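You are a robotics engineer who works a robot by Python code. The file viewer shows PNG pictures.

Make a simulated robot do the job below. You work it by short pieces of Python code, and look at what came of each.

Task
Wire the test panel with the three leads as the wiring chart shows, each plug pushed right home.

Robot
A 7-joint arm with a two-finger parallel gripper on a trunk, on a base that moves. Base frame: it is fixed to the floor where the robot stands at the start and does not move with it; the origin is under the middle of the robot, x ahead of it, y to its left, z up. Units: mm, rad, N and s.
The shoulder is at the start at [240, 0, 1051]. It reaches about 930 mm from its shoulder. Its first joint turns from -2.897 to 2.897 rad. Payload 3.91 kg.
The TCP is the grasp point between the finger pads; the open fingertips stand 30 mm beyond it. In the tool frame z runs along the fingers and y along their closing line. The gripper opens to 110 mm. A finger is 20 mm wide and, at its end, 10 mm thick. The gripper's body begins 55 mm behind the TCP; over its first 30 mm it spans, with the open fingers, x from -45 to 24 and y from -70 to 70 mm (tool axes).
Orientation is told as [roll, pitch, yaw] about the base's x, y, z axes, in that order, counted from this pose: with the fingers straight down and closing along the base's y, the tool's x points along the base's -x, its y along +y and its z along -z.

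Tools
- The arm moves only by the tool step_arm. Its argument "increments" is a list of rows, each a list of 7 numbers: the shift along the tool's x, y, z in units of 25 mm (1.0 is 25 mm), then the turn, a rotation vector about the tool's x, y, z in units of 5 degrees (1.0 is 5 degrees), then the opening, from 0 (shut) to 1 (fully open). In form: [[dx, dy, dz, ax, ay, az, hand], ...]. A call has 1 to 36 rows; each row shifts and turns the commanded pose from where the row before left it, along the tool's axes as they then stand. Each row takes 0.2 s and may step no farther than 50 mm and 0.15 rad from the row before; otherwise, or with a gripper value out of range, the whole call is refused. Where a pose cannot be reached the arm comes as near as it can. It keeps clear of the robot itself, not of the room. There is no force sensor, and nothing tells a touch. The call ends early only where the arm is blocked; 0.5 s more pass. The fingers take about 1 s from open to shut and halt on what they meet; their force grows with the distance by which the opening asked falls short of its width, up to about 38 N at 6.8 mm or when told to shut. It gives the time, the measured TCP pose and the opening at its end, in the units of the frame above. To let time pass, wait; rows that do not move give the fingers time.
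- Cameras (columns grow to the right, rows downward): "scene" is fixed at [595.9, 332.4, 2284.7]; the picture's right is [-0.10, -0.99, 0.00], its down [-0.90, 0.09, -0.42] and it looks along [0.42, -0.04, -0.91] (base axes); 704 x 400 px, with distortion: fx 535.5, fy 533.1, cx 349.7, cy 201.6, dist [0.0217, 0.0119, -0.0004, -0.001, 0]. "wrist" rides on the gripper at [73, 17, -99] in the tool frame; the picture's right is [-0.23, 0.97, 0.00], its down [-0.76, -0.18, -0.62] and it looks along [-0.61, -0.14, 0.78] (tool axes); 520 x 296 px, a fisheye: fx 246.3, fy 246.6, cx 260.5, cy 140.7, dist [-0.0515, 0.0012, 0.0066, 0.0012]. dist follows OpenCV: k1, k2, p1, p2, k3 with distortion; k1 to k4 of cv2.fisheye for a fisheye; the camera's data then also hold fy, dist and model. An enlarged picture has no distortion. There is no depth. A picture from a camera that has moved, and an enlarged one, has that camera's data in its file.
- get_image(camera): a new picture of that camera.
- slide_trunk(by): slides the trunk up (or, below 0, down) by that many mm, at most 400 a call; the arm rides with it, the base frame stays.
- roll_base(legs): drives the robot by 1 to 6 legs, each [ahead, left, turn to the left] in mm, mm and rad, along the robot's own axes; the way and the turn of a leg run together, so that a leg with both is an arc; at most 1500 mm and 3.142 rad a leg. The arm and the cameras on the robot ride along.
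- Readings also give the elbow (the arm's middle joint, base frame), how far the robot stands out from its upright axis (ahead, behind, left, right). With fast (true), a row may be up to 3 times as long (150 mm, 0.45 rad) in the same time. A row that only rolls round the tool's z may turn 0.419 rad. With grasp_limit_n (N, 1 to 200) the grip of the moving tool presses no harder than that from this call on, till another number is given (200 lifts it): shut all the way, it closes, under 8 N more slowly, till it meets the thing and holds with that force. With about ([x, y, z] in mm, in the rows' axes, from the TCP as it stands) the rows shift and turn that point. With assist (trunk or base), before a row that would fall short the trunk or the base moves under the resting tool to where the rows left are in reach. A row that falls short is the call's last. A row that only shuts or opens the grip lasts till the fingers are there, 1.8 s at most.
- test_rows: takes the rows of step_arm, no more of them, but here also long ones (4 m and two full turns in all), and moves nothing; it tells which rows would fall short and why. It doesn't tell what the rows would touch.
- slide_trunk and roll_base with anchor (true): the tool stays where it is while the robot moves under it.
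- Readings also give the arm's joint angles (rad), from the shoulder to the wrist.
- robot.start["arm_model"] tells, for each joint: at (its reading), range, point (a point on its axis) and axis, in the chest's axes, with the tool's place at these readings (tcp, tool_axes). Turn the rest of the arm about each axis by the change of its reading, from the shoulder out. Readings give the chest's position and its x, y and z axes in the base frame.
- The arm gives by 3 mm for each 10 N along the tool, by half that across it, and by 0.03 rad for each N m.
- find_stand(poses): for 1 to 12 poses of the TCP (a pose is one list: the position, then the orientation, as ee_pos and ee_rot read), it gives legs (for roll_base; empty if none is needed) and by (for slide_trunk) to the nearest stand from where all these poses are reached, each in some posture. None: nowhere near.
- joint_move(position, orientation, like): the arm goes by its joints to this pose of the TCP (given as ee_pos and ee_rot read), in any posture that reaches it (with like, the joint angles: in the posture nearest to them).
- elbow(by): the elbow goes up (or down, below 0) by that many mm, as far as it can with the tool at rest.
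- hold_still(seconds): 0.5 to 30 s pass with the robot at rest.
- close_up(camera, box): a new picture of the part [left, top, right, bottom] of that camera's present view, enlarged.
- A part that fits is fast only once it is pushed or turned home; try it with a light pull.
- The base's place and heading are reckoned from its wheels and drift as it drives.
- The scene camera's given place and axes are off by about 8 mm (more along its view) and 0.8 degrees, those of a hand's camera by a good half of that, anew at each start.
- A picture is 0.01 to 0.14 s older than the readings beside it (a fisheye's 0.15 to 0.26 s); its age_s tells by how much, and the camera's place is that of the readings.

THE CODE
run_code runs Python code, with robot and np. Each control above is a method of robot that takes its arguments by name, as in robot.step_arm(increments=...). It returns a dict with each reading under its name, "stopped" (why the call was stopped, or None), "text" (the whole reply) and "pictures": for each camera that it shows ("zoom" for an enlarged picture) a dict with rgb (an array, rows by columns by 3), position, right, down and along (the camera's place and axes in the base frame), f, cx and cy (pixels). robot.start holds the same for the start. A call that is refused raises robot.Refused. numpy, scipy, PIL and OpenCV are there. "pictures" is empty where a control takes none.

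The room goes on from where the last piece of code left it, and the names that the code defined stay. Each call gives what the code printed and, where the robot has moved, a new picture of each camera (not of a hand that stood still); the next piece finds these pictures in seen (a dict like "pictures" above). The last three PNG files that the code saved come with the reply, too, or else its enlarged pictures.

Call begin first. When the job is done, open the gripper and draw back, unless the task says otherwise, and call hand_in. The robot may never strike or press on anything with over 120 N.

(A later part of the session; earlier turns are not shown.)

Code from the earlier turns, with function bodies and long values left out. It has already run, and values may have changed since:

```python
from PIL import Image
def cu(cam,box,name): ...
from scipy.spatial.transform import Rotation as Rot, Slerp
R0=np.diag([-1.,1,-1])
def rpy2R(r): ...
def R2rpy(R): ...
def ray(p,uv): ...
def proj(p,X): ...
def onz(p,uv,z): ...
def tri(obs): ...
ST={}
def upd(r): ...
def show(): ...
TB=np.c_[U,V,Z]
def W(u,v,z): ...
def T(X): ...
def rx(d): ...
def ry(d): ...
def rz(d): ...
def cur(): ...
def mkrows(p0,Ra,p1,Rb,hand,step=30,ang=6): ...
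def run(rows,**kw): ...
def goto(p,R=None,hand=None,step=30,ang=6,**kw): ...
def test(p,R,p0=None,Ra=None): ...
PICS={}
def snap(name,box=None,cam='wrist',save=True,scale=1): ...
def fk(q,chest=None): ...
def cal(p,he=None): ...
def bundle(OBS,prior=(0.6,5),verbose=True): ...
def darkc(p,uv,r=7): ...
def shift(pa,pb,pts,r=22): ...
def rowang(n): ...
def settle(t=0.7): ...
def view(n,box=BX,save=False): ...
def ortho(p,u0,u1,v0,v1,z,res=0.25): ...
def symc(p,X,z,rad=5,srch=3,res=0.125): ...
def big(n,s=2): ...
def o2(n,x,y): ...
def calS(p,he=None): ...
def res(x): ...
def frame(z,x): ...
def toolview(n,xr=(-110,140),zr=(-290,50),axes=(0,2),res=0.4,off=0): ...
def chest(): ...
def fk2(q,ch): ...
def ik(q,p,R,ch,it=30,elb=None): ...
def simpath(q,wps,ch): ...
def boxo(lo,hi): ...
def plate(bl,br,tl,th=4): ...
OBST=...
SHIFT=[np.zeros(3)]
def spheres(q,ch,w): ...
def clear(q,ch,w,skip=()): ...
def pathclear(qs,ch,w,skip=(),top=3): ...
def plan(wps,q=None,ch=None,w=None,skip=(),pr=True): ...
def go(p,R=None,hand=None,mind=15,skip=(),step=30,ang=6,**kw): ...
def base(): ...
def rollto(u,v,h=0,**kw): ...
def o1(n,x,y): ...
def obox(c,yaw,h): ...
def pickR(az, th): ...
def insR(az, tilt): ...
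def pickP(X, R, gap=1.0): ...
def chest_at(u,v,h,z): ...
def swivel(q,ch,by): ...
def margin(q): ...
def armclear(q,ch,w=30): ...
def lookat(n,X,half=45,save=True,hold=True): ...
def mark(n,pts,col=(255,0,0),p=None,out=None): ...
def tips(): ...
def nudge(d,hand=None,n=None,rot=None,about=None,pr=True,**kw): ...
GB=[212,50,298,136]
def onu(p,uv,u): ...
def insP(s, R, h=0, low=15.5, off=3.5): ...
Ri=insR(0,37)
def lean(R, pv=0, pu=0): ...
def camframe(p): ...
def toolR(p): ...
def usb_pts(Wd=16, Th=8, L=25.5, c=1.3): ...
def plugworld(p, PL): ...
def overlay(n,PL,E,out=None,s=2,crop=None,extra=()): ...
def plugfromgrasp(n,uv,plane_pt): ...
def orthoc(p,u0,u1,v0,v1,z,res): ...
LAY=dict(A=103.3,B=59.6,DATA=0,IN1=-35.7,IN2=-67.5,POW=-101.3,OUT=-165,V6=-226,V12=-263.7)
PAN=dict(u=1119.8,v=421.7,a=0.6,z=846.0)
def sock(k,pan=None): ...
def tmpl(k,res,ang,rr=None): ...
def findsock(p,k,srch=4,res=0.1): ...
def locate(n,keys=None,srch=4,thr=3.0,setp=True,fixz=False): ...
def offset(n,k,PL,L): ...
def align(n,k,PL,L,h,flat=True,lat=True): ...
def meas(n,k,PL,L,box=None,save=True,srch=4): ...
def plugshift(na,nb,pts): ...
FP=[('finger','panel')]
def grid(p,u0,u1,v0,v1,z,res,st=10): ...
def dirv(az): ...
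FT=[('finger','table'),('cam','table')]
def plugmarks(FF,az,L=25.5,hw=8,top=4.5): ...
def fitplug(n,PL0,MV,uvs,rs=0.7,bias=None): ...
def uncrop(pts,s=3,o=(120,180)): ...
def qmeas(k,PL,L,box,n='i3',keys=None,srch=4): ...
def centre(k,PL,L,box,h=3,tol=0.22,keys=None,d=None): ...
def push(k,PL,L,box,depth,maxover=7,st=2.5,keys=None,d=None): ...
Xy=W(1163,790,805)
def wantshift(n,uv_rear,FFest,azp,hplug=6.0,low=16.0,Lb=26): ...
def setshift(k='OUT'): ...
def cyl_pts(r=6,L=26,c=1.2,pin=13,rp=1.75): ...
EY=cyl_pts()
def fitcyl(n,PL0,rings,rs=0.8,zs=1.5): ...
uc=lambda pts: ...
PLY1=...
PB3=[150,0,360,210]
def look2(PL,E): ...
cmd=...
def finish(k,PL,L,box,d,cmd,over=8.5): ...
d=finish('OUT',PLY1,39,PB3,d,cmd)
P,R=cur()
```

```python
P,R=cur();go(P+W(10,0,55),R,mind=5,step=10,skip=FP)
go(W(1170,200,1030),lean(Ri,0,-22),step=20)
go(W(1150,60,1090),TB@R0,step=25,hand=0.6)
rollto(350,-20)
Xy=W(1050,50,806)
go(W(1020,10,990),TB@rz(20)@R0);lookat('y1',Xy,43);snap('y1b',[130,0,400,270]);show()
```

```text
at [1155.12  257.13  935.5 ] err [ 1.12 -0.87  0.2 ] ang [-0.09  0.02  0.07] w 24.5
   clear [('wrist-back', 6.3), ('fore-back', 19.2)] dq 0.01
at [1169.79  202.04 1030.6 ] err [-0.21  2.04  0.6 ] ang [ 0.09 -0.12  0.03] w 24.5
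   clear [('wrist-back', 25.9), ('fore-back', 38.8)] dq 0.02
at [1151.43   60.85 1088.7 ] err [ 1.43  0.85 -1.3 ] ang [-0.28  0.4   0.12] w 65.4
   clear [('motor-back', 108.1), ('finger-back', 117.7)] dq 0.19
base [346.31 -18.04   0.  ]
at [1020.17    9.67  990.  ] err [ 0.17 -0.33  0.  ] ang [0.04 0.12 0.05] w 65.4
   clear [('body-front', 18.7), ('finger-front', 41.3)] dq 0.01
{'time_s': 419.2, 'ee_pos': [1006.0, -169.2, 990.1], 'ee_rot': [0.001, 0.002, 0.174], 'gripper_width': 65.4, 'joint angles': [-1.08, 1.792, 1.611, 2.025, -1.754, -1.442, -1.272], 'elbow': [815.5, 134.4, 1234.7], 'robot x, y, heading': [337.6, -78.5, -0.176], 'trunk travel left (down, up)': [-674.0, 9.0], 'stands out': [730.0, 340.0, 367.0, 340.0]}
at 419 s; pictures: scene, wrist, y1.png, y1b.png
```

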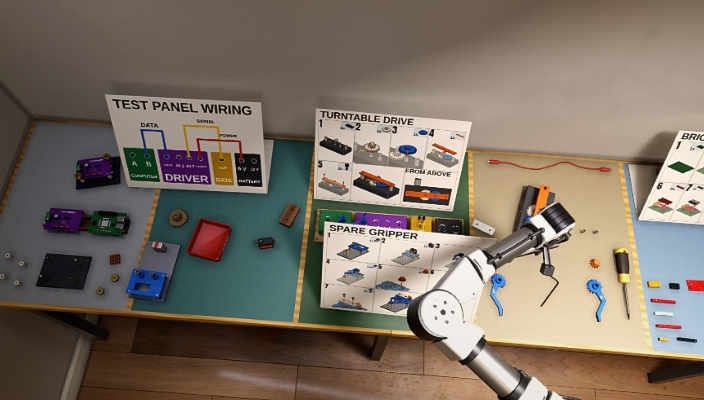

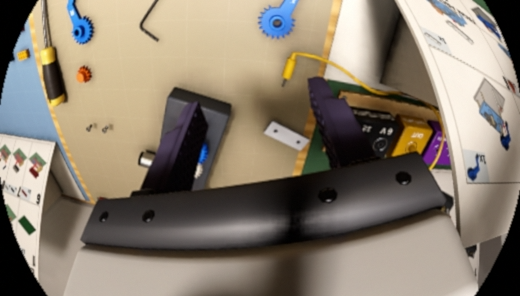

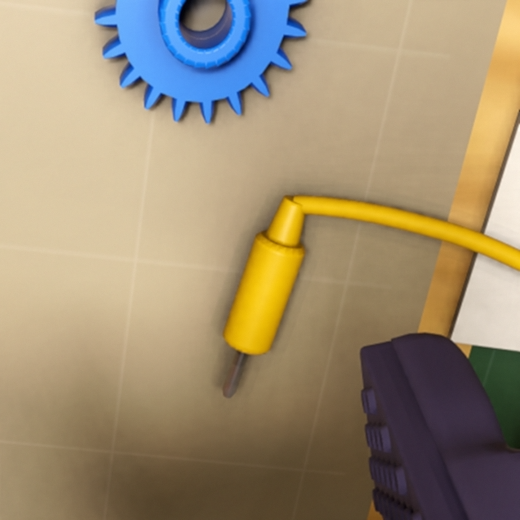

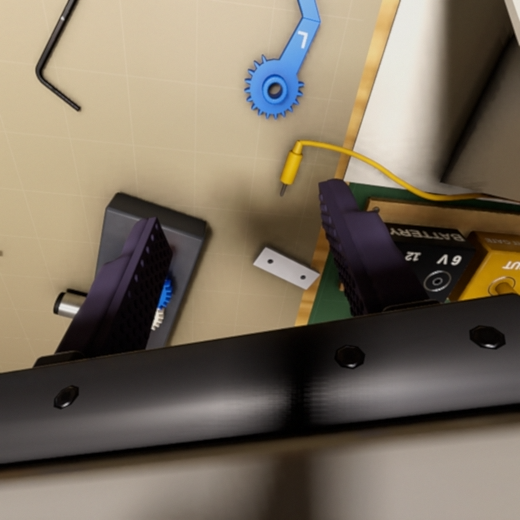

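```python
p=cal(PICS['y1']);tip=T(onz(p,(229,396),807));boot=T(onz(p,(293,201),807));print(tip,boot,np.linalg.norm(tip-boot))
pb=cal(PICS['y1b']);print('V6/V12',T(onz(pb,(437,281),846)),'foot',T(onz(pb,(344,182),802)),'claw',T(onz(pb,(274,89),812)),'turn',T(onz(pb,(209,224),825)))
def azof(d): return float(np.degrees(np.arctan2(d[1],d[0])))
az=azof(tip-boot);C=boot+dirv(az)*22;print(az,C)
def pinchR(az,roll=0,pitch=0): return TB@rz(az)@rx(roll)@ry(pitch)@R0
def pinchP(C,R,dz=3.5): return W(C[0],C[1],C[2])-R[:,2]*(30-dz)
Rg=pinchR(az,14);print(T(Rg[:,2]));Pg=pinchP(C+dirv(az)*3,Rg)
qs,e,c=plan([(Pg-Rg[:,2]*80,Rg),(Pg,Rg)],w=24,skip=FT)
C2=np.array([1058,26,807]);Rg2=pinchR(20,14)
qs,e,c=plan([(pinchP(C2,Rg2),Rg2),(pinchP(C2,Rg2)+[0,0,100],Rg2)],q=qs[-1],w=24,skip=FT)
Rp=pickR(18,53);Pp=pickP(W(1053,24,0),Rp,.5)
qs,e,c=plan([(Pp+[0,0,80],Rp),(Pp,Rp)],q=qs[-1],w=24,skip=FT)
```

```text
[1076.23   50.23  807.  ] [1029.05   55.52  807.  ] 47.47739985731217
V6/V12 [1121.51  196.25  846.  ] foot [1059.16  101.79  802.  ] claw [994.31  28.96 812.  ] turn [1101.24   -9.36  825.  ]
-6.400677565131845 [1050.92   53.07  807.  ]
[ 0.03  0.24 -0.97]
plan err 0.0 q [-0.91  1.65  1.97  1.87 -1.36 -1.35 -0.89] limit margin 0.37 j 2 elbow [ 825.72  244.59 1174.16] [('fore-front', -5.3), ('body-front', 19.9), ('cam-front', 34.1), ('body-turnbar', 35.1)]
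plan err 0.0 q [-0.87  1.74  1.78  1.82 -1.62 -1.57 -1.27] limit margin 0.42 j 2 elbow [ 835.46  229.95 1212.67] [('fore-front', -8.1), ('body-turnbar', -0.8), ('motor-turnbar', 30.8), ('body-turngear', 31.1)]
plan err 0.0 q [-1.02  1.54  2.23  2.28 -0.14 -1.39 -2.02] limit margin 0.16 j 4 elbow [ 791.72  270.99 1126.66] [('body-front', 33.7), ('body-table', 41.3), ('finger-turn', 50.6), ('motor-front', 56.7)]
at 419 s; pictures: none, as the robot has not moved
```

```python
Rg=pinchR(az,13);Pg=pinchP(C+dirv(az)*3,Rg);C2=np.array([1050,28,807]);Rg2=pinchR(18,8)
Rp=pickR(16,53);Pp=pickP(W(1045,26,0),Rp,.5)
for bu,bv in[(346,-150),(346,-230),(400,-200)]:
    ch=chest_at(bu,bv,0,1159);q,e=ik(ST['joint angles'],W(1030,-20,1000),TB@R0,ch,it=100);print(bu,bv)
    qs,e,c=plan([(Pg-Rg[:,2]*80,Rg),(Pg,Rg),(pinchP(C2,Rg2),Rg2),(pinchP(C2,Rg2)+[0,0,100],Rg2)],q=q,ch=ch,w=24,skip=FT)
    qs,e,c=plan([(Pp+[0,0,80],Rp),(Pp,Rp)],q=qs[-1],ch=ch,w=24,skip=FT)
```

```text
346 -150
plan err 0.0 q [-1.2   1.7   1.73  1.82 -1.57 -1.5  -0.93] limit margin 0.4 j 2 elbow [ 748.93  171.28 1198.22] [('body-turnbar', 11.6), ('fore-front', 16.7), ('body-front', 31.8), ('cam-front', 31.9)]
plan err 0.0 q [-1.61  1.32  2.11  2.25 -0.07 -1.02 -1.45] limit margin 0.2 j 4 elbow [ 601.74  196.   1051.43] [('body-front', 26.3), ('body-table', 41.3), ('motor-front', 49.2), ('finger-turn', 59.0)]
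346 -230
plan err 0.0 q [-1.29  1.68  1.72  1.71 -1.55 -1.5  -0.73] limit margin 0.42 j 2 elbow [ 719.31  105.41 1192.1 ] [('body-turnbar', 11.6), ('body-front', 31.8), ('cam-front', 31.9), ('fore-front', 35.8)]
plan err 0.0 q [-1.8   1.22  2.01  2.14 -0.23 -0.82 -1.12] limit margin 0.31 j 4 elbow [ 539.56  102.96 1022.76] [('body-front', 26.3), ('body-table', 41.3), ('motor-front', 49.2), ('finger-turn', 59.0)]
400 -200
plan err 0.0 q [-1.39  1.69  1.71  1.94 -1.54 -1.5  -0.86] limit margin 0.4 j 2 elbow [ 736.44  147.46 1196.55] [('body-turnbar', 11.6), ('fore-front', 23.8), ('body-front', 31.8), ('cam-front', 31.9)]
plan err 0.0 q [-1.94  1.23  2.12  2.3  -0.12 -0.87 -1.16] limit margin 0.14 j 4 elbow [ 547.68  122.87 1021.72] [('body-front', 26.3), ('body-table', 41.3), ('motor-front', 49.2), ('finger-turn', 59.0)]
at 419 s; pictures: none, as the robot has not moved
```

```python
go(W(1020,-10,1020),TB@R0)
rollto(350,-230)
go(W(1020,-10,970),TB@rz(20)@R0);p=lookat('y1',W(*C),43);
wv=cal(snap('y1b',[130,0,400,270]))
```

```text
at [1020.16   -9.73 1019.9 ] err [ 0.16  0.27 -0.1 ] ang [-0.17  0.03  0.06] w 65.4
   clear [('body-front', 19.9), ('finger-front', 42.5)] dq 0.01
base [ 343.37 -227.09    0.  ]
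at [1021.69   -9.76  968.  ] err [ 1.69  0.24 -2.  ] ang [-0.12  0.04 -0.12] w 65.4
   clear [('body-front', 38.3), ('motor-front', 61.9)] dq 0.01
at 426 s; pictures: scene, wrist, y1.png, y1b.png
```

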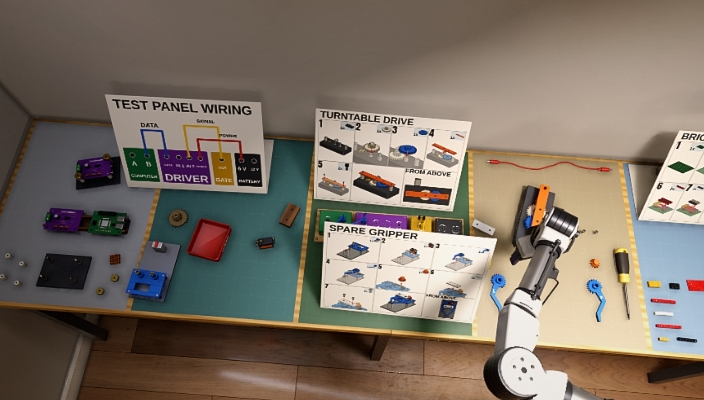

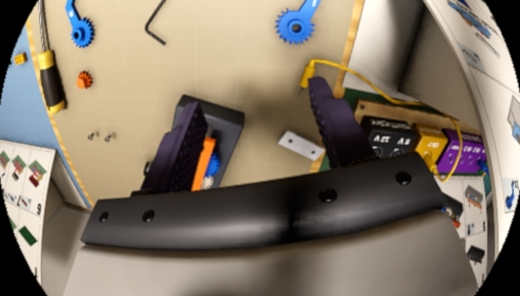

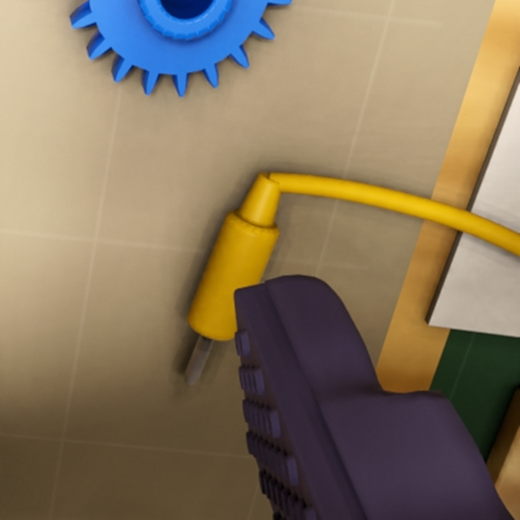

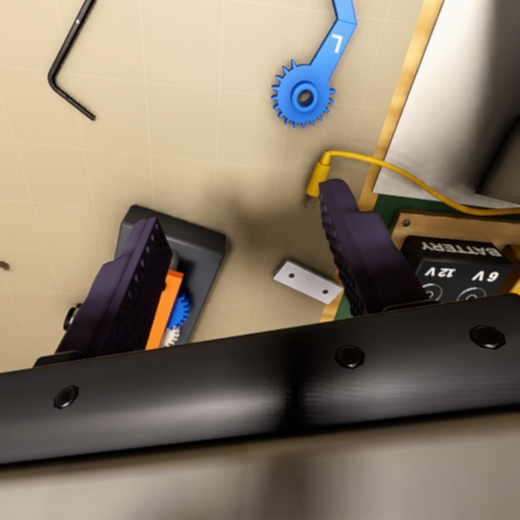

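```python
tip=T(onz(p,(190,383),806.5));boot=T(onz(p,(269,178),806.5));az=azof(tip-boot);C=boot+dirv(az)*22;print(tip,boot,az,C)
foot=T(onz(p,(428,323),802));print('foot',foot);SHIFT[0]=SHIFT[0]+[foot[0]-1061.2,foot[1]-100.45,0];print(SHIFT[0])
Rg=pinchR(az,13);Pg=pinchP(C+dirv(az)*2,Rg,3.0)
go(Pg-Rg[:,2]*80,Rg,hand=0.22);go(Pg-Rg[:,2]*15,Rg,step=12,skip=FT,mind=10);settle();snap('y3',[190,20,320,150],save=False)
go(Pg,Rg,step=5,skip=FT,mind=10);settle();snap('y4',[190,20,320,150],save=False)
Image.fromarray(np.hstack([PICS['y3']['rgb'],PICS['y4']['rgb']])).save('a.png')
```

```text
[1075.     47.47  806.5 ] [1027.53   52.96  806.5 ] -6.596008040283005 [1049.38   50.44  806.5 ]
foot [1056.03   98.05  802.  ]
[-7.22  6.56  0.  ]
at [1047.92   24.36  912.  ] err [-0.68 -1.94  1.24] ang [0.18 0.19 0.24] w 24.2
   clear [('body-front', 34.9), ('cam-front', 46.5)] dq 0.02
at [1048.67   43.59  847.7 ] err [-1.62  2.77  0.28] ang [ 0.09 -0.33 -0.22] w 24.2
   clear [('cam-front', 33.1), ('body-turnbar', 36.1)] dq 0.01
at [1051.21   44.14  834.3 ] err [ 0.54 -0.03  1.49] ang [ 0.09 -0.33 -0.11] w 24.1
   clear [('cam-front', 28.9), ('body-turnbar', 33.3)] dq 0.01
at 432 s; pictures: scene, wrist, a.png
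```

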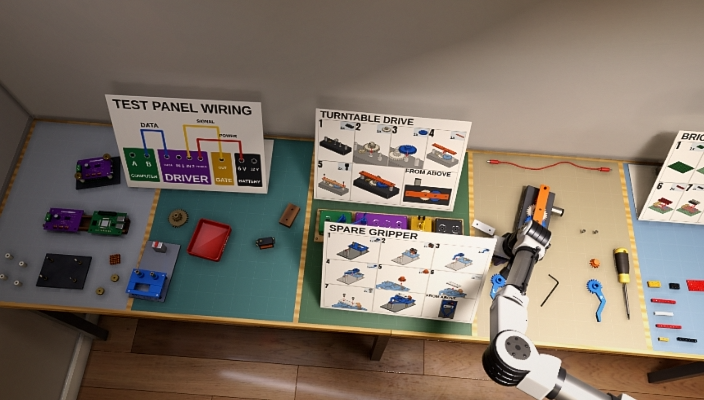

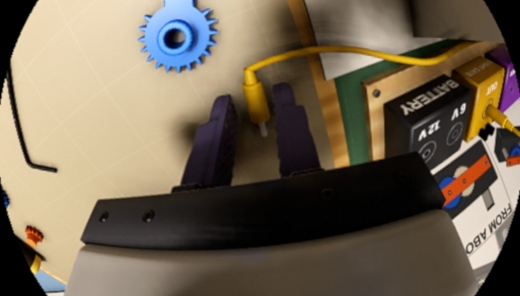

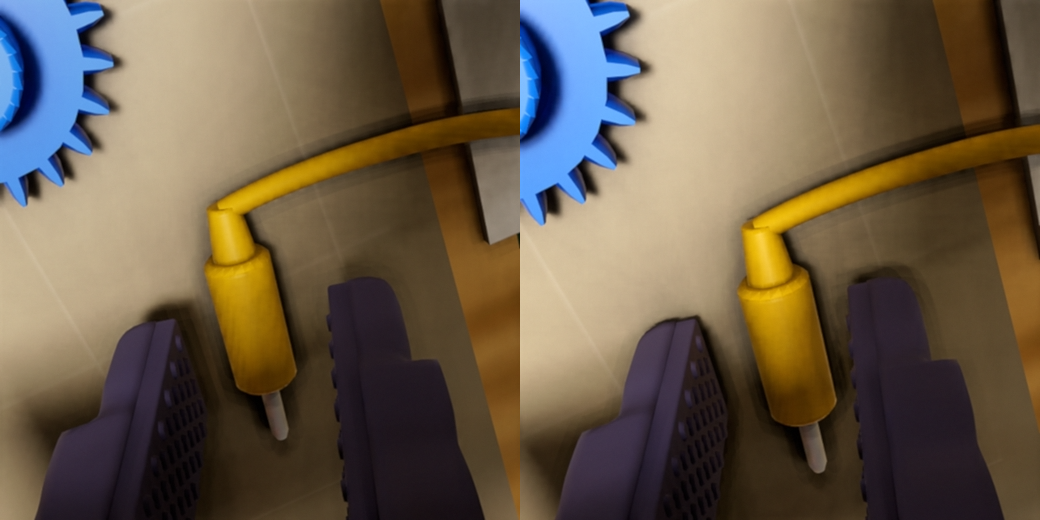

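```python
nudge([0,0,0],hand=0.15,pr=False);nudge([0,0,-1.3],pr=False);nudge([0,0,0],hand=0.0,grasp_limit_n=15);settle(.5);print(ST['gripper_width'])
assert 9.5<ST['gripper_width']<13
P,R=cur();Cw=P+R[:,2]*27;C2=np.array([1052,24,T(Cw)[2]]);Rg2=pinchR(20,8)
go(pinchP(C2+[0,0,1.5],Rg2,3),Rg2,step=4,ang=3,skip=FT,mind=8)
go(pinchP(C2+[0,0,0],Rg2,3),Rg2,step=4,ang=3,skip=FT,mind=8)
nudge([0,0,0],hand=0.16,grasp_limit_n=200,pr=False);settle();snap('y3',[190,20,320,150],save=False)
P,R=cur();go(P-R[:,2]*70,R,step=10,skip=FT,mind=8,hand=0.22)
go(W(1030,10,930),TB@rz(18)@R0,hand=0.5);p=lookat('y1',W(*C2),43,save=False)
Image.fromarray(np.hstack([PICS['y3']['rgb'],PICS['y1']['rgb']])).save('a.png')
```

```text
nudged [ 0.21 -0.06 -0.5 ] at [1051.69   43.72  832.4 ] w 10.6
10.6
at [1052.49   20.4   834.5 ] err [-0.8  -0.07  0.18] ang [-0.03 -0.35 -0.18] w 10.6
   clear [('body-turnbar', 9.8), ('cam-front', 33.0)] dq 0.01
at [1053.22   19.11  832.6 ] err [-0.06 -1.36 -0.22] ang [ 0.12  0.43 -0.12] w 10.6
   clear [('body-turnbar', 9.3), ('fore-front', 33.8)] dq 0.01
at [1056.14   11.3   903.5 ] err [-0.54  0.85  1.77] ang [0. 0. 0.] w 23.9
   clear [('body-turnbar', 10.7), ('fore-front', 33.3)] dq 0.03
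at [1032.28   10.1   928.9 ] err [ 2.28  0.1  -1.1 ] ang [-0.09  0.22  0.05] w 54.7
   clear [('body-front', 28.7), ('finger-turnbar', 39.1)] dq 0.02
at 443 s; pictures: scene, wrist, a.png
```

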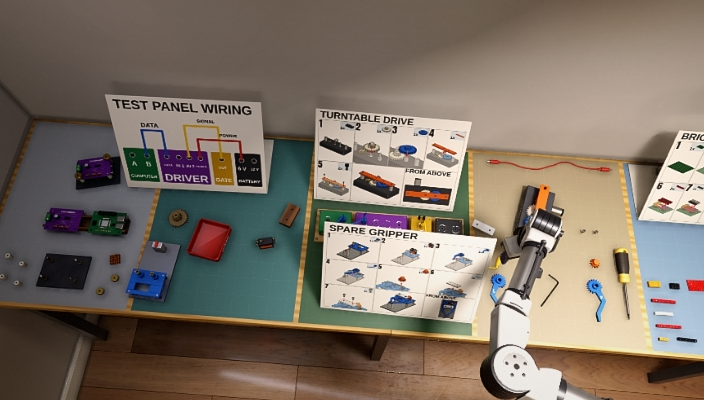

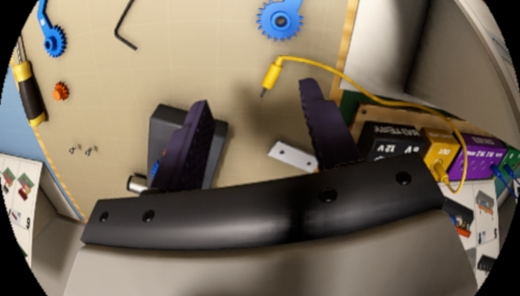

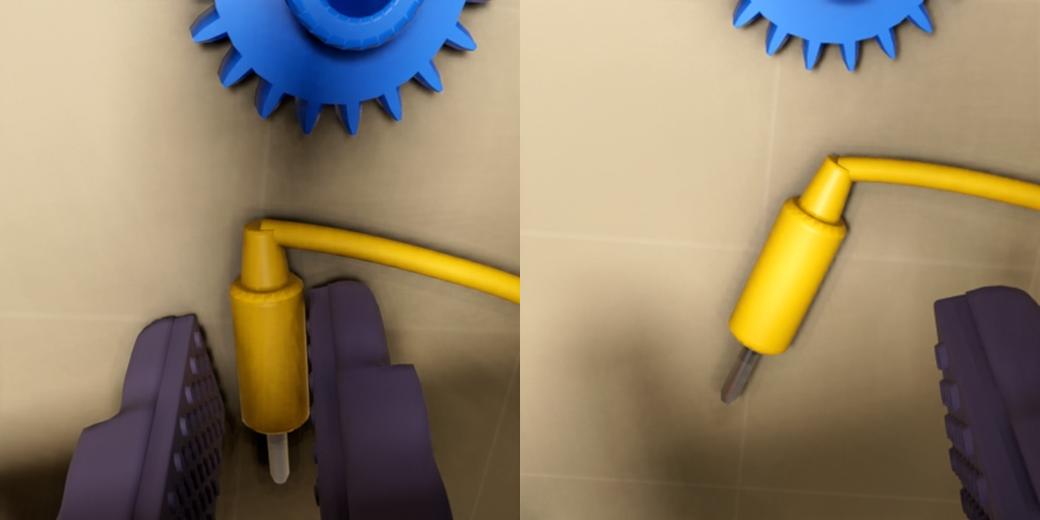

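```python
tip=T(onz(p,(207,402),806.5));boot=T(onz(p,(317,161),806.5));az=azof(tip-boot);FF=boot+dirv(az)*35;print(tip,boot,az,FF)
def cornerP(X,R,z): return W(X[0],X[1],z)-R@np.array([10,0,30.])
Rg=pinchR(az,6);K1=FF-16*dirv(az);K2=np.array([1049,25,0]);Rg2=pinchR(14,0);Rp=pickR(14,53)
wps=[(cornerP(K1,Rg,802.5)-Rg[:,2]*60,Rg),(cornerP(K1,Rg,802.5),Rg),(cornerP(K2,Rg2,802),Rg2)]+[(cornerP(K2,pickR(14,t),802),pickR(14,t)) for t in(15,30,42,53)]
qs,e,c=plan(wps,w=20,skip=FT)
go(*wps[0],hand=0.2);go(cornerP(K1,Rg,802.5)-Rg[:,2]*13,Rg,step=12,skip=FT,mind=10);P,R=cur();go(*wps[1],step=5,skip=FT,mind=10);settle();snap('y4',[190,20,320,150])
```

```text
[1076.52   17.34  806.5 ] [1030.14   31.2   806.5 ] -16.638819575398543 [1063.67   21.18  806.5 ]
plan err 0.0 q [-1.82  1.17  1.99  2.11 -0.27 -0.79 -1.01] limit margin 0.45 j 4 elbow [ 534.61   94.24 1011.86] [('fore-front', 11.0), ('body-turnbar', 18.6), ('motor-turnbar', 22.1), ('wrist-front', 22.8)]
at [1051.24   12.56  892.7 ] err [-3.99 -1.33  0.69] ang [-0.11  0.25 -0.03] w 21.8
   clear [('body-front', 27.7), ('cam-front', 30.0)] dq 0.02
at [1058.46   21.05  842.1 ] err [ 1.83  2.46 -3.16] ang [-0.11 -0.13 -0.03] w 21.8
   clear [('cam-front', 30.1), ('motor-turnbar', 31.4)] dq 0.03
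at [1057.98   18.63  833.5 ] err [ 0.96 -1.26  1.16] ang [-0.09 -0.34 -0.03] w 21.8
   clear [('motor-turnbar', 22.1), ('fore-front', 32.4)] dq 0.00
at 448 s; pictures: scene, wrist, y4.png
```

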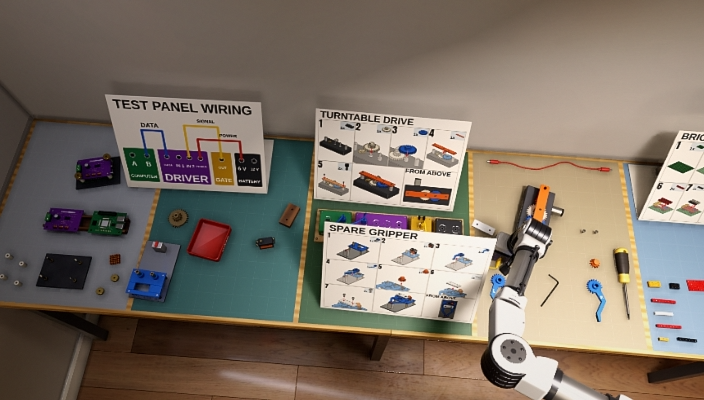

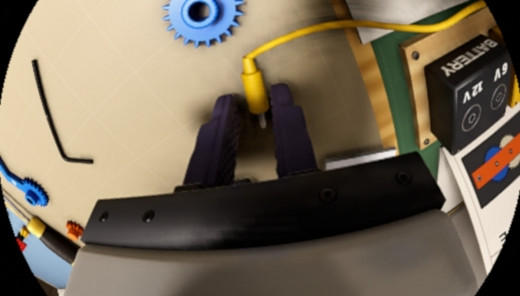

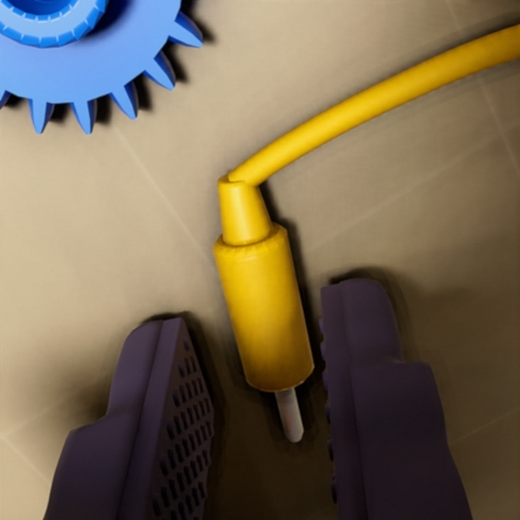

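```python
p=cal(PICS['y4']);boot=T(onz(p,(238,183),806));tip=T(onz(p,(296,441),806));az=azof(tip-boot);K1=boot+dirv(az)*19
P,R=cur();k=T(P+R@[10,0,30]);print(boot,tip,az,K1,k)
nudge([K1[0]-k[0],K1[1]-k[1],-1.2]);nudge([0,0,0],hand=0.0,grasp_limit_n=15);settle(.5);assert 9.5<ST['gripper_width']<13
P,R=cur();zk=T(P+R@[10,0,30])[2];print(zk)
K2=np.array([1049,21,0]);sq=[(6,0),(6,-12),(4,-24),(2,-36),(0,-45),(0,-53)]
wps=[(cornerP(K2,pinchR(17,r,t),zk+.5),pinchR(17,r,t)) for r,t in sq];plan(wps,w=14,skip=FT)
go(*wps[0],step=4,ang=3,skip=FT,mind=8)
nudge([0,0,0],hand=0.13,grasp_limit_n=200)
for w_ in wps[1:]:
    P,R=cur();k=P+R@[10,0,30];rv=Rot.from_matrix(w_[1]@R.T).as_rotvec()
    nudge(T(w_[0]+w_[1]@[10,0,30]-k),rot=T(np.degrees(rv)),about=[10,0,30],n=6,pr=False);P,R=cur();print(T(P+R@[10,0,30]),armclear(ST['joint angles'],chest()))
settle();snap('y5',GB,save=False);overlay('y5',PLY1,EY,s=1);show()
```

```text
[1029.23   32.33  806.  ] [1074.13   17.33  806.  ] -18.471481460654882 [1047.25   26.31  806.  ] [1049.41   24.88  803.61]
nudged [-1.96  1.89  0.3 ] at [1055.95   20.91  833.8 ] w 21.8
nudged [ 0.05 -0.3   0.  ] at [1056.     20.62  833.8 ] w 11.1
803.9482019949456
plan err 0.0 q [-1.78  1.21  2.    2.14 -0.21 -0.86 -1.14] limit margin 0.43 j 4 elbow [ 546.21  101.79 1021.52] [('body-turnbar', 10.1), ('motor-turnbar', 22.2), ('fore-front', 29.0), ('cam-front', 35.9)]
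at [1059.3   20.9  833.8] err [-0.18 -0.03 -0.48] ang [-0.25  0.32 -0.15] w 11.1
   clear [('body-turnbar', 10.1), ('motor-turnbar', 22.2)] dq 0.02
nudged [ 0.   0.  -0.1] at [1059.3   20.9  833.7] w 13.7
[1049.48   20.12  802.86] (('fore', 'front'), 53)
[1047.95   21.05  805.99] (('wrist', 'front'), 57)
[1050.58   21.43  803.92] (('wrist', 'front'), 69)
[1047.22   20.52  803.52] (('wrist', 'front'), 81)
[1048.85   21.49  806.89] (('wrist', 'front'), 90)
{'time_s': 462.1, 'ee_pos': [1018.7, -164.5, 833.0], 'ee_rot': [-0.005, -0.92, 0.127], 'gripper_width': 13.8, 'joint angles': [-1.775, 1.22, 1.997, 2.14, -0.223, -0.864, -1.145], 'elbow': [556.9, 4.4, 1026.8], 'robot x, y, heading': [298.3, -284.1, -0.172], 'trunk travel left (down, up)': [-676.0, 6.0], 'stands out': [721.0, 340.0, 409.0, 340.0]}
at 462 s; pictures: scene, wrist, y5.png
```

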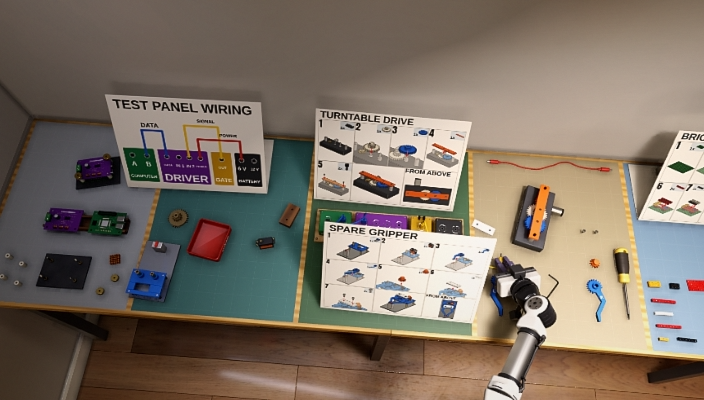

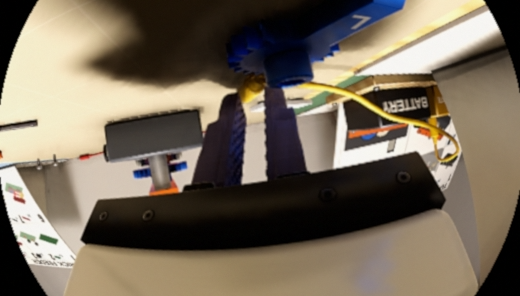

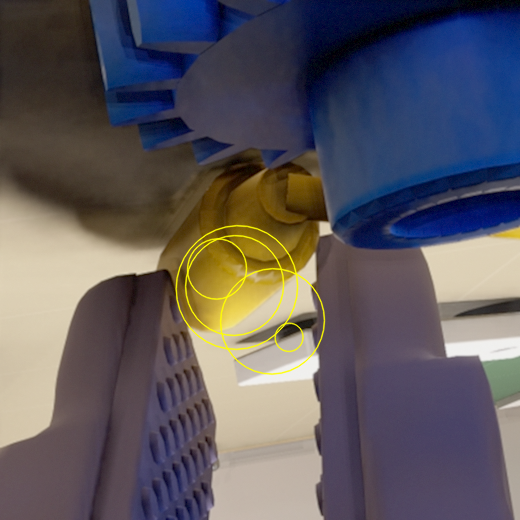

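```python
OBST['claw']=obox((950,35,804),0,(65,30,4.5));OBST['clawhub']=obox((999,25,809),0,(11,11,9))
def tocorner(K,R1,n=6):
    P,R=cur();k=P+R@[10,0,30];rv=Rot.from_matrix(R1@R.T).as_rotvec()
    nudge(np.array(K)-T(k),rot=T(np.degrees(rv)),about=[10,0,30],n=n,pr=False);P,R=cur();print('corner',T(P+R@[10,0,30]),pathclear([ST['joint angles']],chest(),20,FT))
Rp=pickR(-1,51.5);plan([(cornerP([1049,22],Rp,801),Rp)],w=18,skip=FT)
nudge([0,0,0],hand=0.17,pr=False)
tocorner([1049,22,806],Rp);settle();snap('y5',GB,save=False);overlay('y5',PLY1,EY,s=1);
```

```text
plan err 0.0 q [-1.74  1.45  2.08  2.05 -0.43 -0.45 -0.97] limit margin 0.43 j 4 elbow [ 556.26  126.79 1100.65] [('cam-claw', 9.0), ('finger-clawhub', 17.0), ('finger-claw', 20.8), ('body-front', 25.6)]
corner [1051.17   21.45  804.34] [('cam-claw', 12.1), ('finger-clawhub', 20.8), ('finger-claw', 24.8)]
at 465 s; pictures: scene, wrist, y5.png
```

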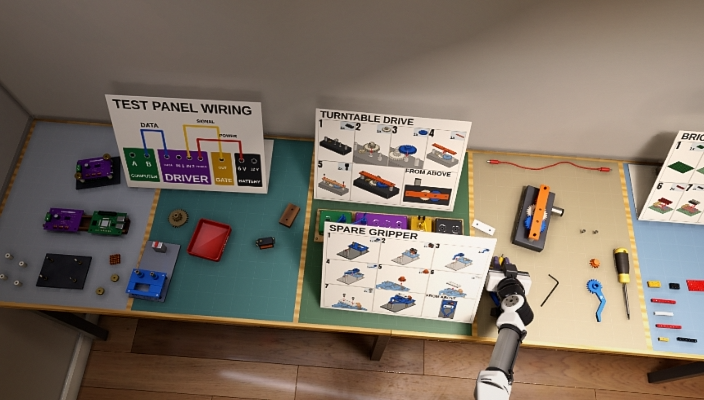

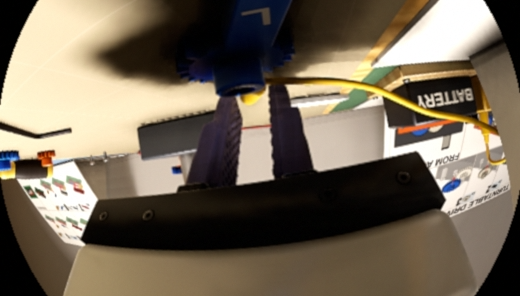

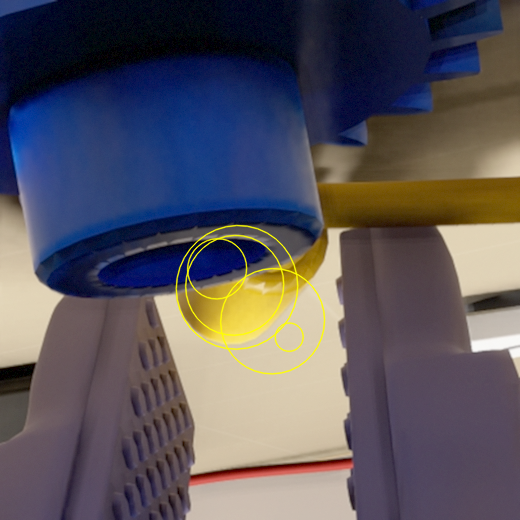

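```python
nudge([-1.5,0.5,-3.2])
for h in (0.14,0.11): nudge([0,0,0],hand=h,n=2)
nudge([0,0,0],hand=0.0);settle();snap('yg',GB,save=False);print(ST['gripper_width'],[T(x) for x in tips()[2:]])
nudge([0,0,16]);settle();snap('y6',GB,save=False)
Image.fromarray(np.hstack([overlay('yg',PLY1,EY,'',s=1),overlay('y6',PLY1,EY,'',s=1)])).save('a.png');print(ST['gripper_width'])
```

```text
nudged [-3.22  2.68 -2.3 ] at [1030.48   24.2   828.6 ] w 19.0
nudged [-0.1  -0.02  0.  ] at [1030.38   24.19  828.6 ] w 14.8
nudged [0.08 0.12 0.  ] at [1030.46   24.3   828.6 ] w 14.8
nudged [-0.26 -1.98 -0.4 ] at [1030.21   22.33  828.2 ] w 10.5
10.5 [array([1047.39,   16.83,  801.71]), array([1047.58,   27.33,  801.73])]
nudged [ 1.08  0.8  14.6 ] at [1031.28   23.13  842.8 ] w 10.5
10.5
at 471 s; pictures: scene, wrist, a.png
```

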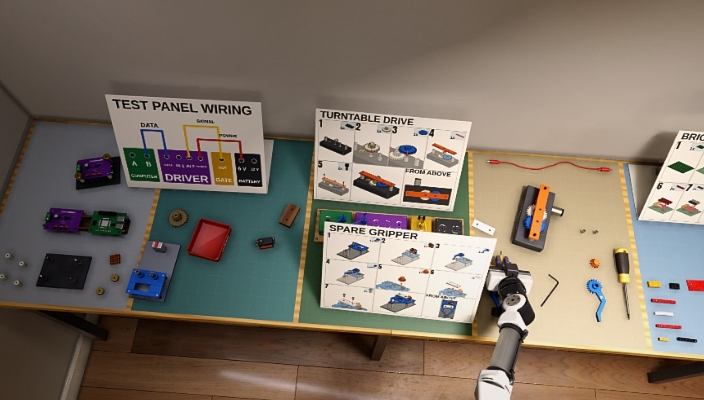

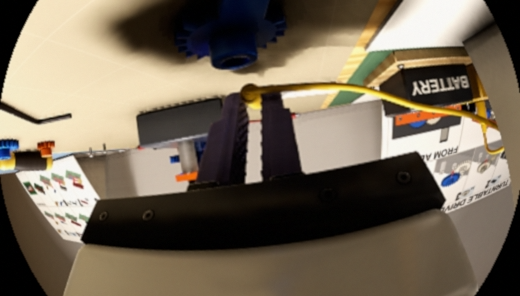

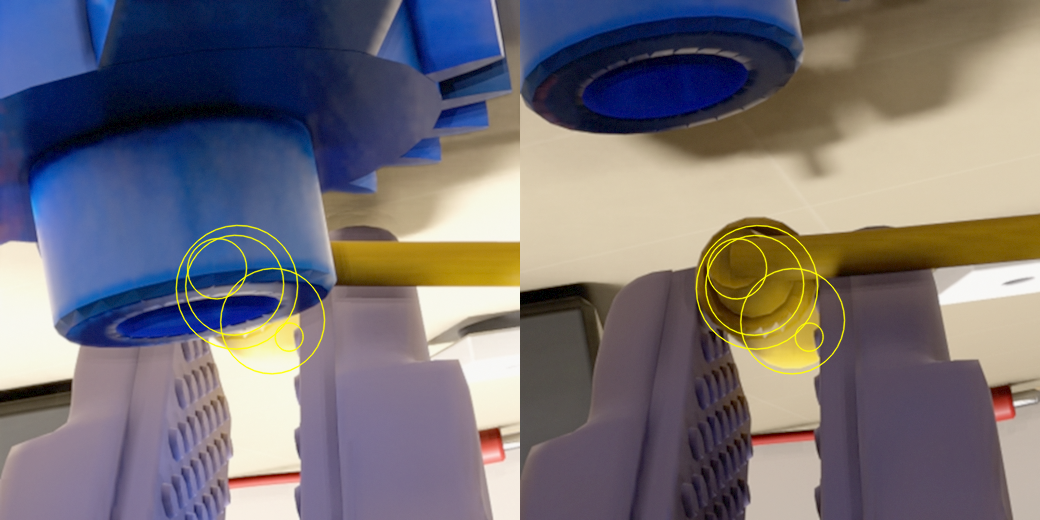

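```python
go(W(1075,20,910),Rp,step=10,skip=FT)
wps=[(W(1120,40,990),lean(Ri,-5,-60)),(W(1165,120,1040),lean(Ri,0,-37))];plan(wps)
for w_ in wps: go(*w_,step=12,ang=4)
def simroll(u,v,by=0,pr=True):
    q=np.array(ST['joint angles']);P,R=cur();b0=base()
    if by: q=swivel(q,chest(),by)[-1]
    for t in np.linspace(0,1,7):
        ch=chest_at(b0[0]+(u-b0[0])*t,b0[1]+(v-b0[1])*t,b0[2],ST['chest position'][2]);q,e=ik(q,P,R,ch)
        if pr: print(T(fk2(q,ch)[2][3]),armclear(q,ch),round(margin(q),2),round(e,1))
    return q,ch
show();q,ch=simroll(465,130,50)
SOCK2={k:sock(k)+[-5,-2,0] for k in LAY}
for a_ in (0,-15,15):
    Rn=insR(a_,38);plan([(W(1150,250,1010),lean(Rn,0,-15)),(insP(SOCK2['IN2'],Rn,70),lean(Rn,0,-4)),(insP(SOCK2['IN2'],Rn,0,16,5),Rn)],q=q,ch=ch,skip=FP)
```

```text
at [1074.32   18.69  911.9 ] err [-0.68 -1.31  1.9 ] ang [ 0.08 -0.14 -0.24] w 10.5
   clear [('body-front', 18.2), ('cam-claw', 24.4)] dq 0.02
plan err 0.0 q [-0.93  1.92  2.06  0.88 -2.16 -1.45  0.17] limit margin 0.04 j 2 elbow [ 815.89   28.86 1270.36] [('cam-front', 10.6), ('body-front', 22.1), ('neck-front', 35.4), ('wrist-front', 39.2)]
at [1121.84   39.94  988.7 ] err [ 1.84 -0.06 -1.3 ] ang [0.21 0.18 0.19] w 10.5
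   clear [('cam-front', 20.0), ('body-front', 22.1)] dq 0.50
Traceback (most recent call last):
  File "code101", line 4, in <module>
    for w_ in wps: go(*w_,step=12,ang=4)
                   ~~^^^^^^^^^^^^^^^^^^^
  File "code23", line 50, in go
    if e>2 or c[0][1]<mind: raise RuntimeError('unsafe %s %s'%(e,c))
                            ^^^^^^^^^^^^^^^^^^^^^^^^^^^^^^^^^^^^^^^^
RuntimeError: unsafe 0.015166969956447741 [('cam-front', 11.8), ('body-front', 50.2), ('neck-front', 62.9), ('fore-front', 88.2)]
at 476 s; pictures: scene, wrist
```

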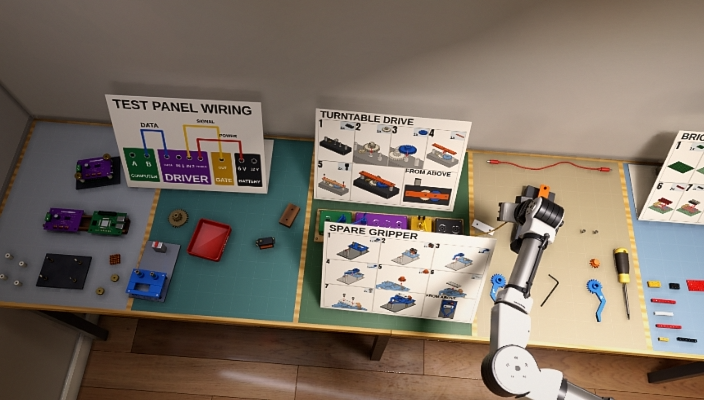

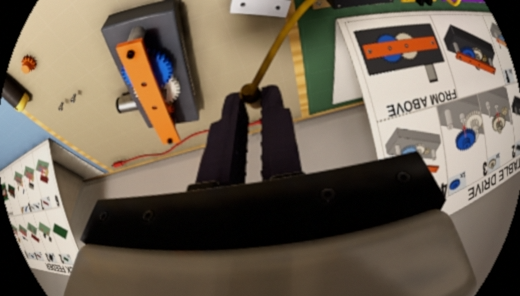

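```python
show()
wps=[(W(1150,50,1010),lean(Ri,0,-37)),(W(1165,120,1030),lean(Ri,0,-37))];plan(wps)
for w_ in wps: go(*w_,step=12,ang=4)
def simroll(u,v,by=0,pr=True):
    q=np.array(ST['joint angles']);P,R=cur();b0=base()
    if by: q=swivel(q,chest(),by)[-1]
    for t in np.linspace(0,1,7):
        ch=chest_at(b0[0]+(u-b0[0])*t,b0[1]+(v-b0[1])*t,b0[2],ST['chest position'][2]);q,e=ik(q,P,R,ch)
        if pr: print(T(fk2(q,ch)[2][3]),armclear(q,ch),round(margin(q),2),round(e,1))
    return q,ch
show();q,ch=simroll(465,130,50)
SOCK2={k:sock(k)+[-5,-2,0] for k in LAY}
for a_ in (0,-15,15):
    Rn=insR(a_,38);plan([(W(1150,250,1010),lean(Rn,0,-15)),(insP(SOCK2['IN2'],Rn,70),lean(Rn,0,-4)),(insP(SOCK2['IN2'],Rn,0,16,5),Rn)],q=q,ch=ch,skip=FP)
```

```text
{'time_s': 476.2, 'ee_pos': [1111.5, -157.1, 988.7], 'ee_rot': [0.098, -0.396, -0.211], 'gripper_width': 10.5, 'joint angles': [-1.363, 1.644, 1.587, 1.726, -1.412, -1.204, -0.387], 'elbow': [702.8, -6.8, 1182.7], 'robot x, y, heading': [298.3, -284.1, -0.172], 'trunk travel left (down, up)': [-676.0, 6.0], 'stands out': [798.0, 340.0, 408.0, 340.0]}
plan err 0.0 q [-0.98  1.71  1.61  0.88 -1.7  -1.63  0.1 ] limit margin 0.37 j 6 elbow [ 811.42   48.57 1207.84] [('cam-front', 19.8), ('body-front', 50.2), ('neck-front', 62.9), ('fore-front', 88.2)]
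at [1148.59   49.98 1009.1 ] err [-1.41 -0.02 -0.9 ] ang [-0.16 -0.26 -0.06] w 10.5
   clear [('cam-front', 19.8), ('body-front', 50.2)] dq 0.03
at [1164.31  122.66 1030.3 ] err [-0.69  2.66  0.3 ] ang [ 0.22  0.25 -0.12] w 10.5
   clear [('cam-front', 66.4), ('fore-front', 109.9)] dq 0.03
{'time_s': 479.9, 'ee_pos': [1167.8, -83.1, 1030.3], 'ee_rot': [0.003, 0.005, -0.178], 'gripper_width': 10.5, 'joint angles': [-0.984, 1.677, 1.564, 0.883, -1.644, -1.648, 0.103], 'elbow': [809.3, -90.8, 1206.6], 'robot x, y, heading': [298.3, -284.1, -0.172], 'trunk travel left (down, up)': [-676.0, 6.0], 'stands out': [866.0, 340.0, 405.0, 340.0]}
[ 814.22   37.77 1257.02] (('fore', 'front'), 146) 0.3 0.0
[ 807.4   108.25 1285.67] (('fore', 'front'), 157) 0.22 0.0
[ 813.88  167.23 1307.98] (('fore', 'front'), 164) 0.16 0.0
[ 829.29  219.8  1326.72] (('fore', 'front'), 172) 0.1 0.0
[ 852.    267.4  1342.66] (('fore', 'front'), 178) 0.06 0.0
[ 881.03  310.26 1356.03] (('wrist', 'front'), 178) 0.02 0.0
[ 916.23  351.92 1361.51] (('wrist', 'front'), 176) 0.0 0.0
plan err 0.0 q [-0.9   1.75  2.19  1.31 -2.1  -1.69 -0.21] limit margin 0.0 j 2 elbow [ 947.56  396.16 1211.48] [('wrist-back', 12.9), ('fore-back', 21.6), ('neck-back', 23.5), ('motor-back', 28.3)]
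plan err 0.0 q [-0.87  1.78  2.21  1.4  -1.99 -1.67 -0.07] limit margin 0.0 j 2 elbow [ 954.41  387.54 1222.66] [('wrist-back', 14.6), ('motor-back', 23.5), ('fore-back', 25.4), ('neck-back', 27.1)]
plan err 0.0 q [-0.95  1.73  2.17  1.25 -2.2  -1.68 -0.36] limit margin 0.0 j 2 elbow [ 935.79  407.71 1203.31] [('wrist-back', 19.5), ('motor-back', 23.2), ('fore-back', 26.5), ('neck-back', 28.1)]
at 480 s; pictures: scene, wrist
```

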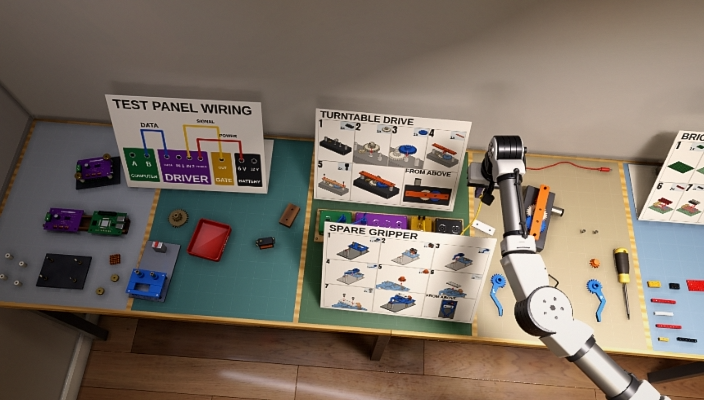

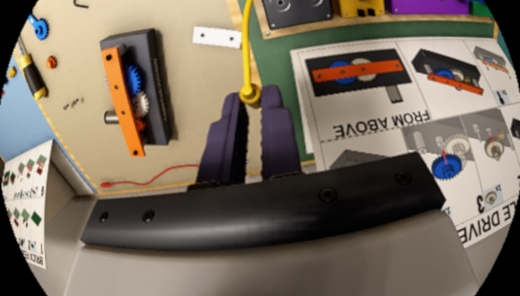

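```python
upd(robot.elbow(by=30));rollto(465,130,anchor=True);show();print(T(cur()[0]))
Rn=insR(12,38)
wps=[(W(1160,250,1010),lean(Rn,0,-15)),(insP(SOCK2['IN2'],Rn,75),lean(Rn,0,-4))];qs,e,c=plan(wps);plan([(insP(SOCK2['IN2'],Rn,0,16,5),Rn)],q=qs[-1],skip=FP)
for w_ in wps: go(*w_,step=10,ang=3)
settle(1);snap('g0',GB,save=False);p=cal(snap('i1',[150,0,360,210]))
Image.fromarray(np.hstack([overlay('g0',PLY1,EY,'',3,(160,200,330,400)),overlay('g0',PLY1,[],'',3,(160,200,330,400))])).save('a.png');show()
```

```text
base [462.1  145.86   0.  ]
{'time_s': 489.1, 'ee_pos': [1169.3, -61.4, 1030.4], 'ee_rot': [-0.004, 0.002, -0.178], 'gripper_width': 10.5, 'joint angles': [-0.967, 1.983, 1.677, 1.95, -1.929, -1.33, -0.909], 'elbow': [973.2, 235.6, 1314.0], 'robot x, y, heading': [480.5, 62.7, -0.173], 'trunk travel left (down, up)': [-684.0, -1.0], 'stands out': [749.0, 340.0, 340.0, 340.0]}
[1161.99  144.28 1030.4 ]
plan err 0.0 q [-1.05  1.76  1.93  1.41 -2.11 -1.78 -0.46] limit margin 0.18 j 2 elbow [ 908.51  443.18 1226.3 ] [('wrist-back', 65.0), ('motor-back', 67.0), ('fore-back', 75.7), ('neck-back', 76.4)]
plan err 0.0 q [-0.98  1.64  2.02  1.3  -2.05 -1.76 -0.43] limit margin 0.22 j 6 elbow [ 929.58  433.03 1178.69] [('wrist-back', 15.2), ('motor-back', 23.7), ('fore-back', 24.9), ('fore-front', 25.9)]
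at [1158.84  251.08 1008.7 ] err [-1.16  1.08 -1.3 ] ang [ 0.14  0.04 -0.02] w 10.5
   clear [('cam-front', 87.9), ('motor-back', 90.0)] dq 0.07
at [1140.36  356.68  953.8 ] err [ 2.02 -1.11  0.05] ang [ 0.03 -0.39  0.26] w 10.5
   clear [('wrist-back', 64.4), ('motor-back', 67.0)] dq 0.01
{'time_s': 495.9, 'ee_pos': [1185.2, 151.5, 953.9], 'ee_rot': [-0.017, 0.588, 0.028], 'gripper_width': 10.5, 'joint angles': [-1.065, 1.74, 1.868, 1.403, -2.079, -1.829, -0.485], 'elbow': [971.0, 279.9, 1210.5], 'robot x, y, heading': [480.5, 62.7, -0.173], 'trunk travel left (down, up)': [-676.0, 6.0], 'stands out': [845.0, 340.0, 367.0, 340.0]}
at 496 s; pictures: scene, wrist, i1.png, a.png
```

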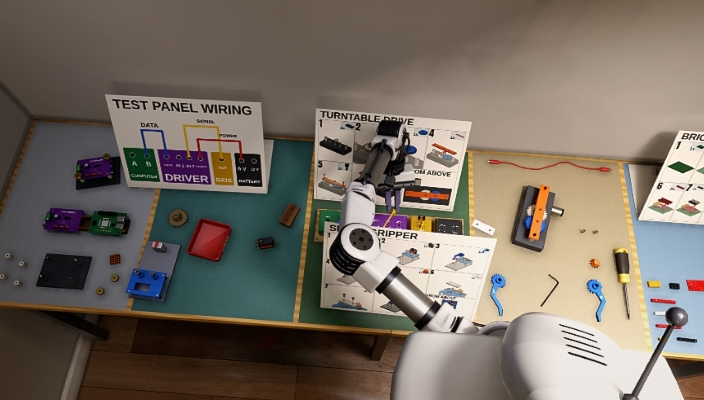

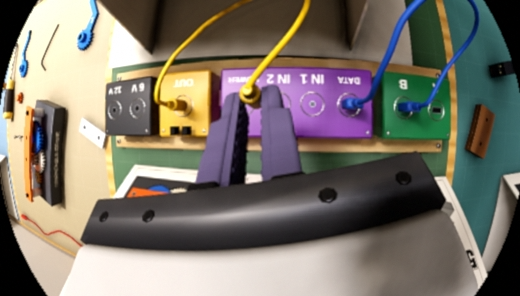

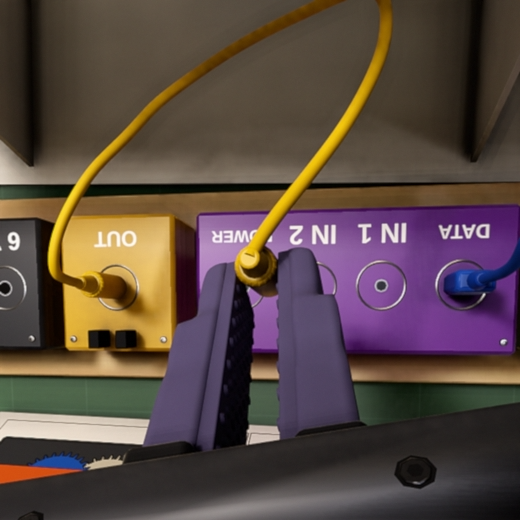

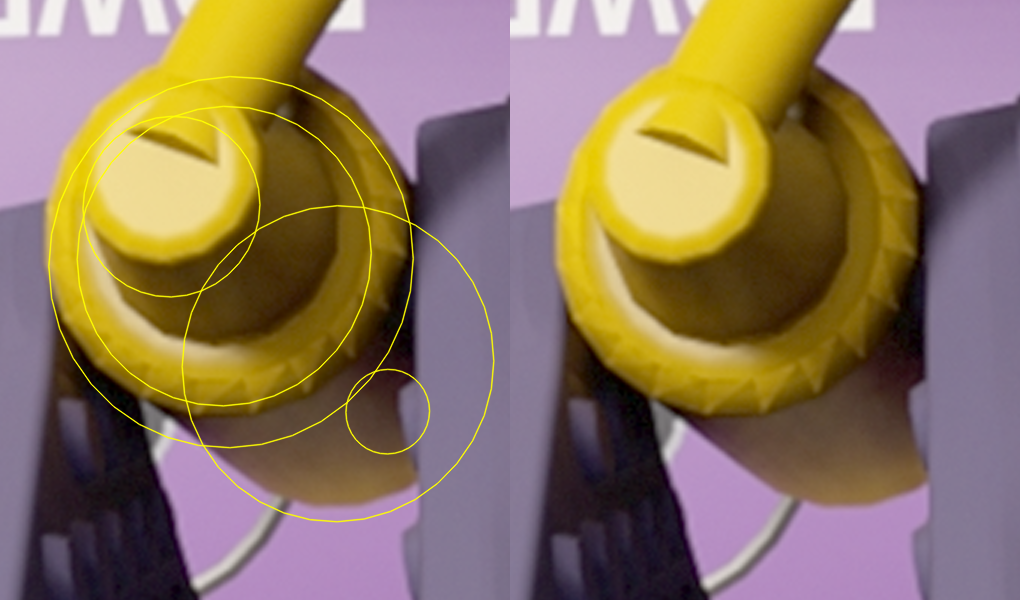

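```python
PLY2=fitcyl('g0',PLY1,[(1.2,5.95,uc([(46,230),(62,155),(115,85),(360,110),(395,165),(408,230),(225,414),(100,365),(330,380)])),(24.8,5.95,uc([(335,505),(290,497),(413,483)]))],rs=1.5)
x=T(onz(p,(381,285),846));print(x);PAN.update(u=x[0],v=x[1]+35.7,a=1.0,z=846.0)
x6=T(onz(p,(5,287),846));print(x6,np.degrees(np.arctan2(x6[0]-x[0],x[1]-x6[1])));PAN['a']=float(np.degrees(np.arctan2(x6[0]-x[0],x[1]-x6[1])))
PB4=[100,0,370,270];snap('i1',PB4,save=False);locate('i1',thr=10);offset('i1','IN2',PLY2,39);setshift('IN2')
align('i1','IN2',PLY2,39,14,flat=False);d=qmeas('IN2',PLY2,39,PB4);print(pathclear([ST['joint angles']],chest(),11))
look2(PLY2,EY)
```

```text
fit [ 0.98  0.04 -0.26 -0.25 -1.01] res [-0.04  0.02  0.09 -0.11 -0.02  0.06 -0.03 -0.04  0.05  0.03 -0.02  0.01]
[1116.67  393.38  846.  ]
[1121.13  204.44  846.  ] 1.3530482166754174
{'IN1': ([1116.71, 393.19], 19.0), 'V6': ([1121.5, 204.14], 16.8), 'V12': ([1122.5, 166.55], 16.0)}
panel [1115.72  428.99    1.46  844.66] res [ 0.   -0.   -0.02 -0.04  0.02  0.04]
tip-socket [ 3.21 -9.66 58.95] lean(deg) du,dv [5.08 0.54] yaw 10.51
shift [-7.06 14.11  0.  ]
nudged [  0.69  10.99 -44.4 ] at [1141.05  367.67  909.5 ] w 10.5
  [3] tip-socket [-1.06 -0.05 15.07] lean(deg) du,dv [-0.1  -0.34] yaw 10.65
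[('wrist-back', 24.0), ('fore-back', 33.2), ('finger-panel', 33.5)]
tips above panel [np.float64(35.4), np.float64(35.3), np.float64(48.0), np.float64(47.9)]
at 499 s; pictures: scene, wrist, a.png
```

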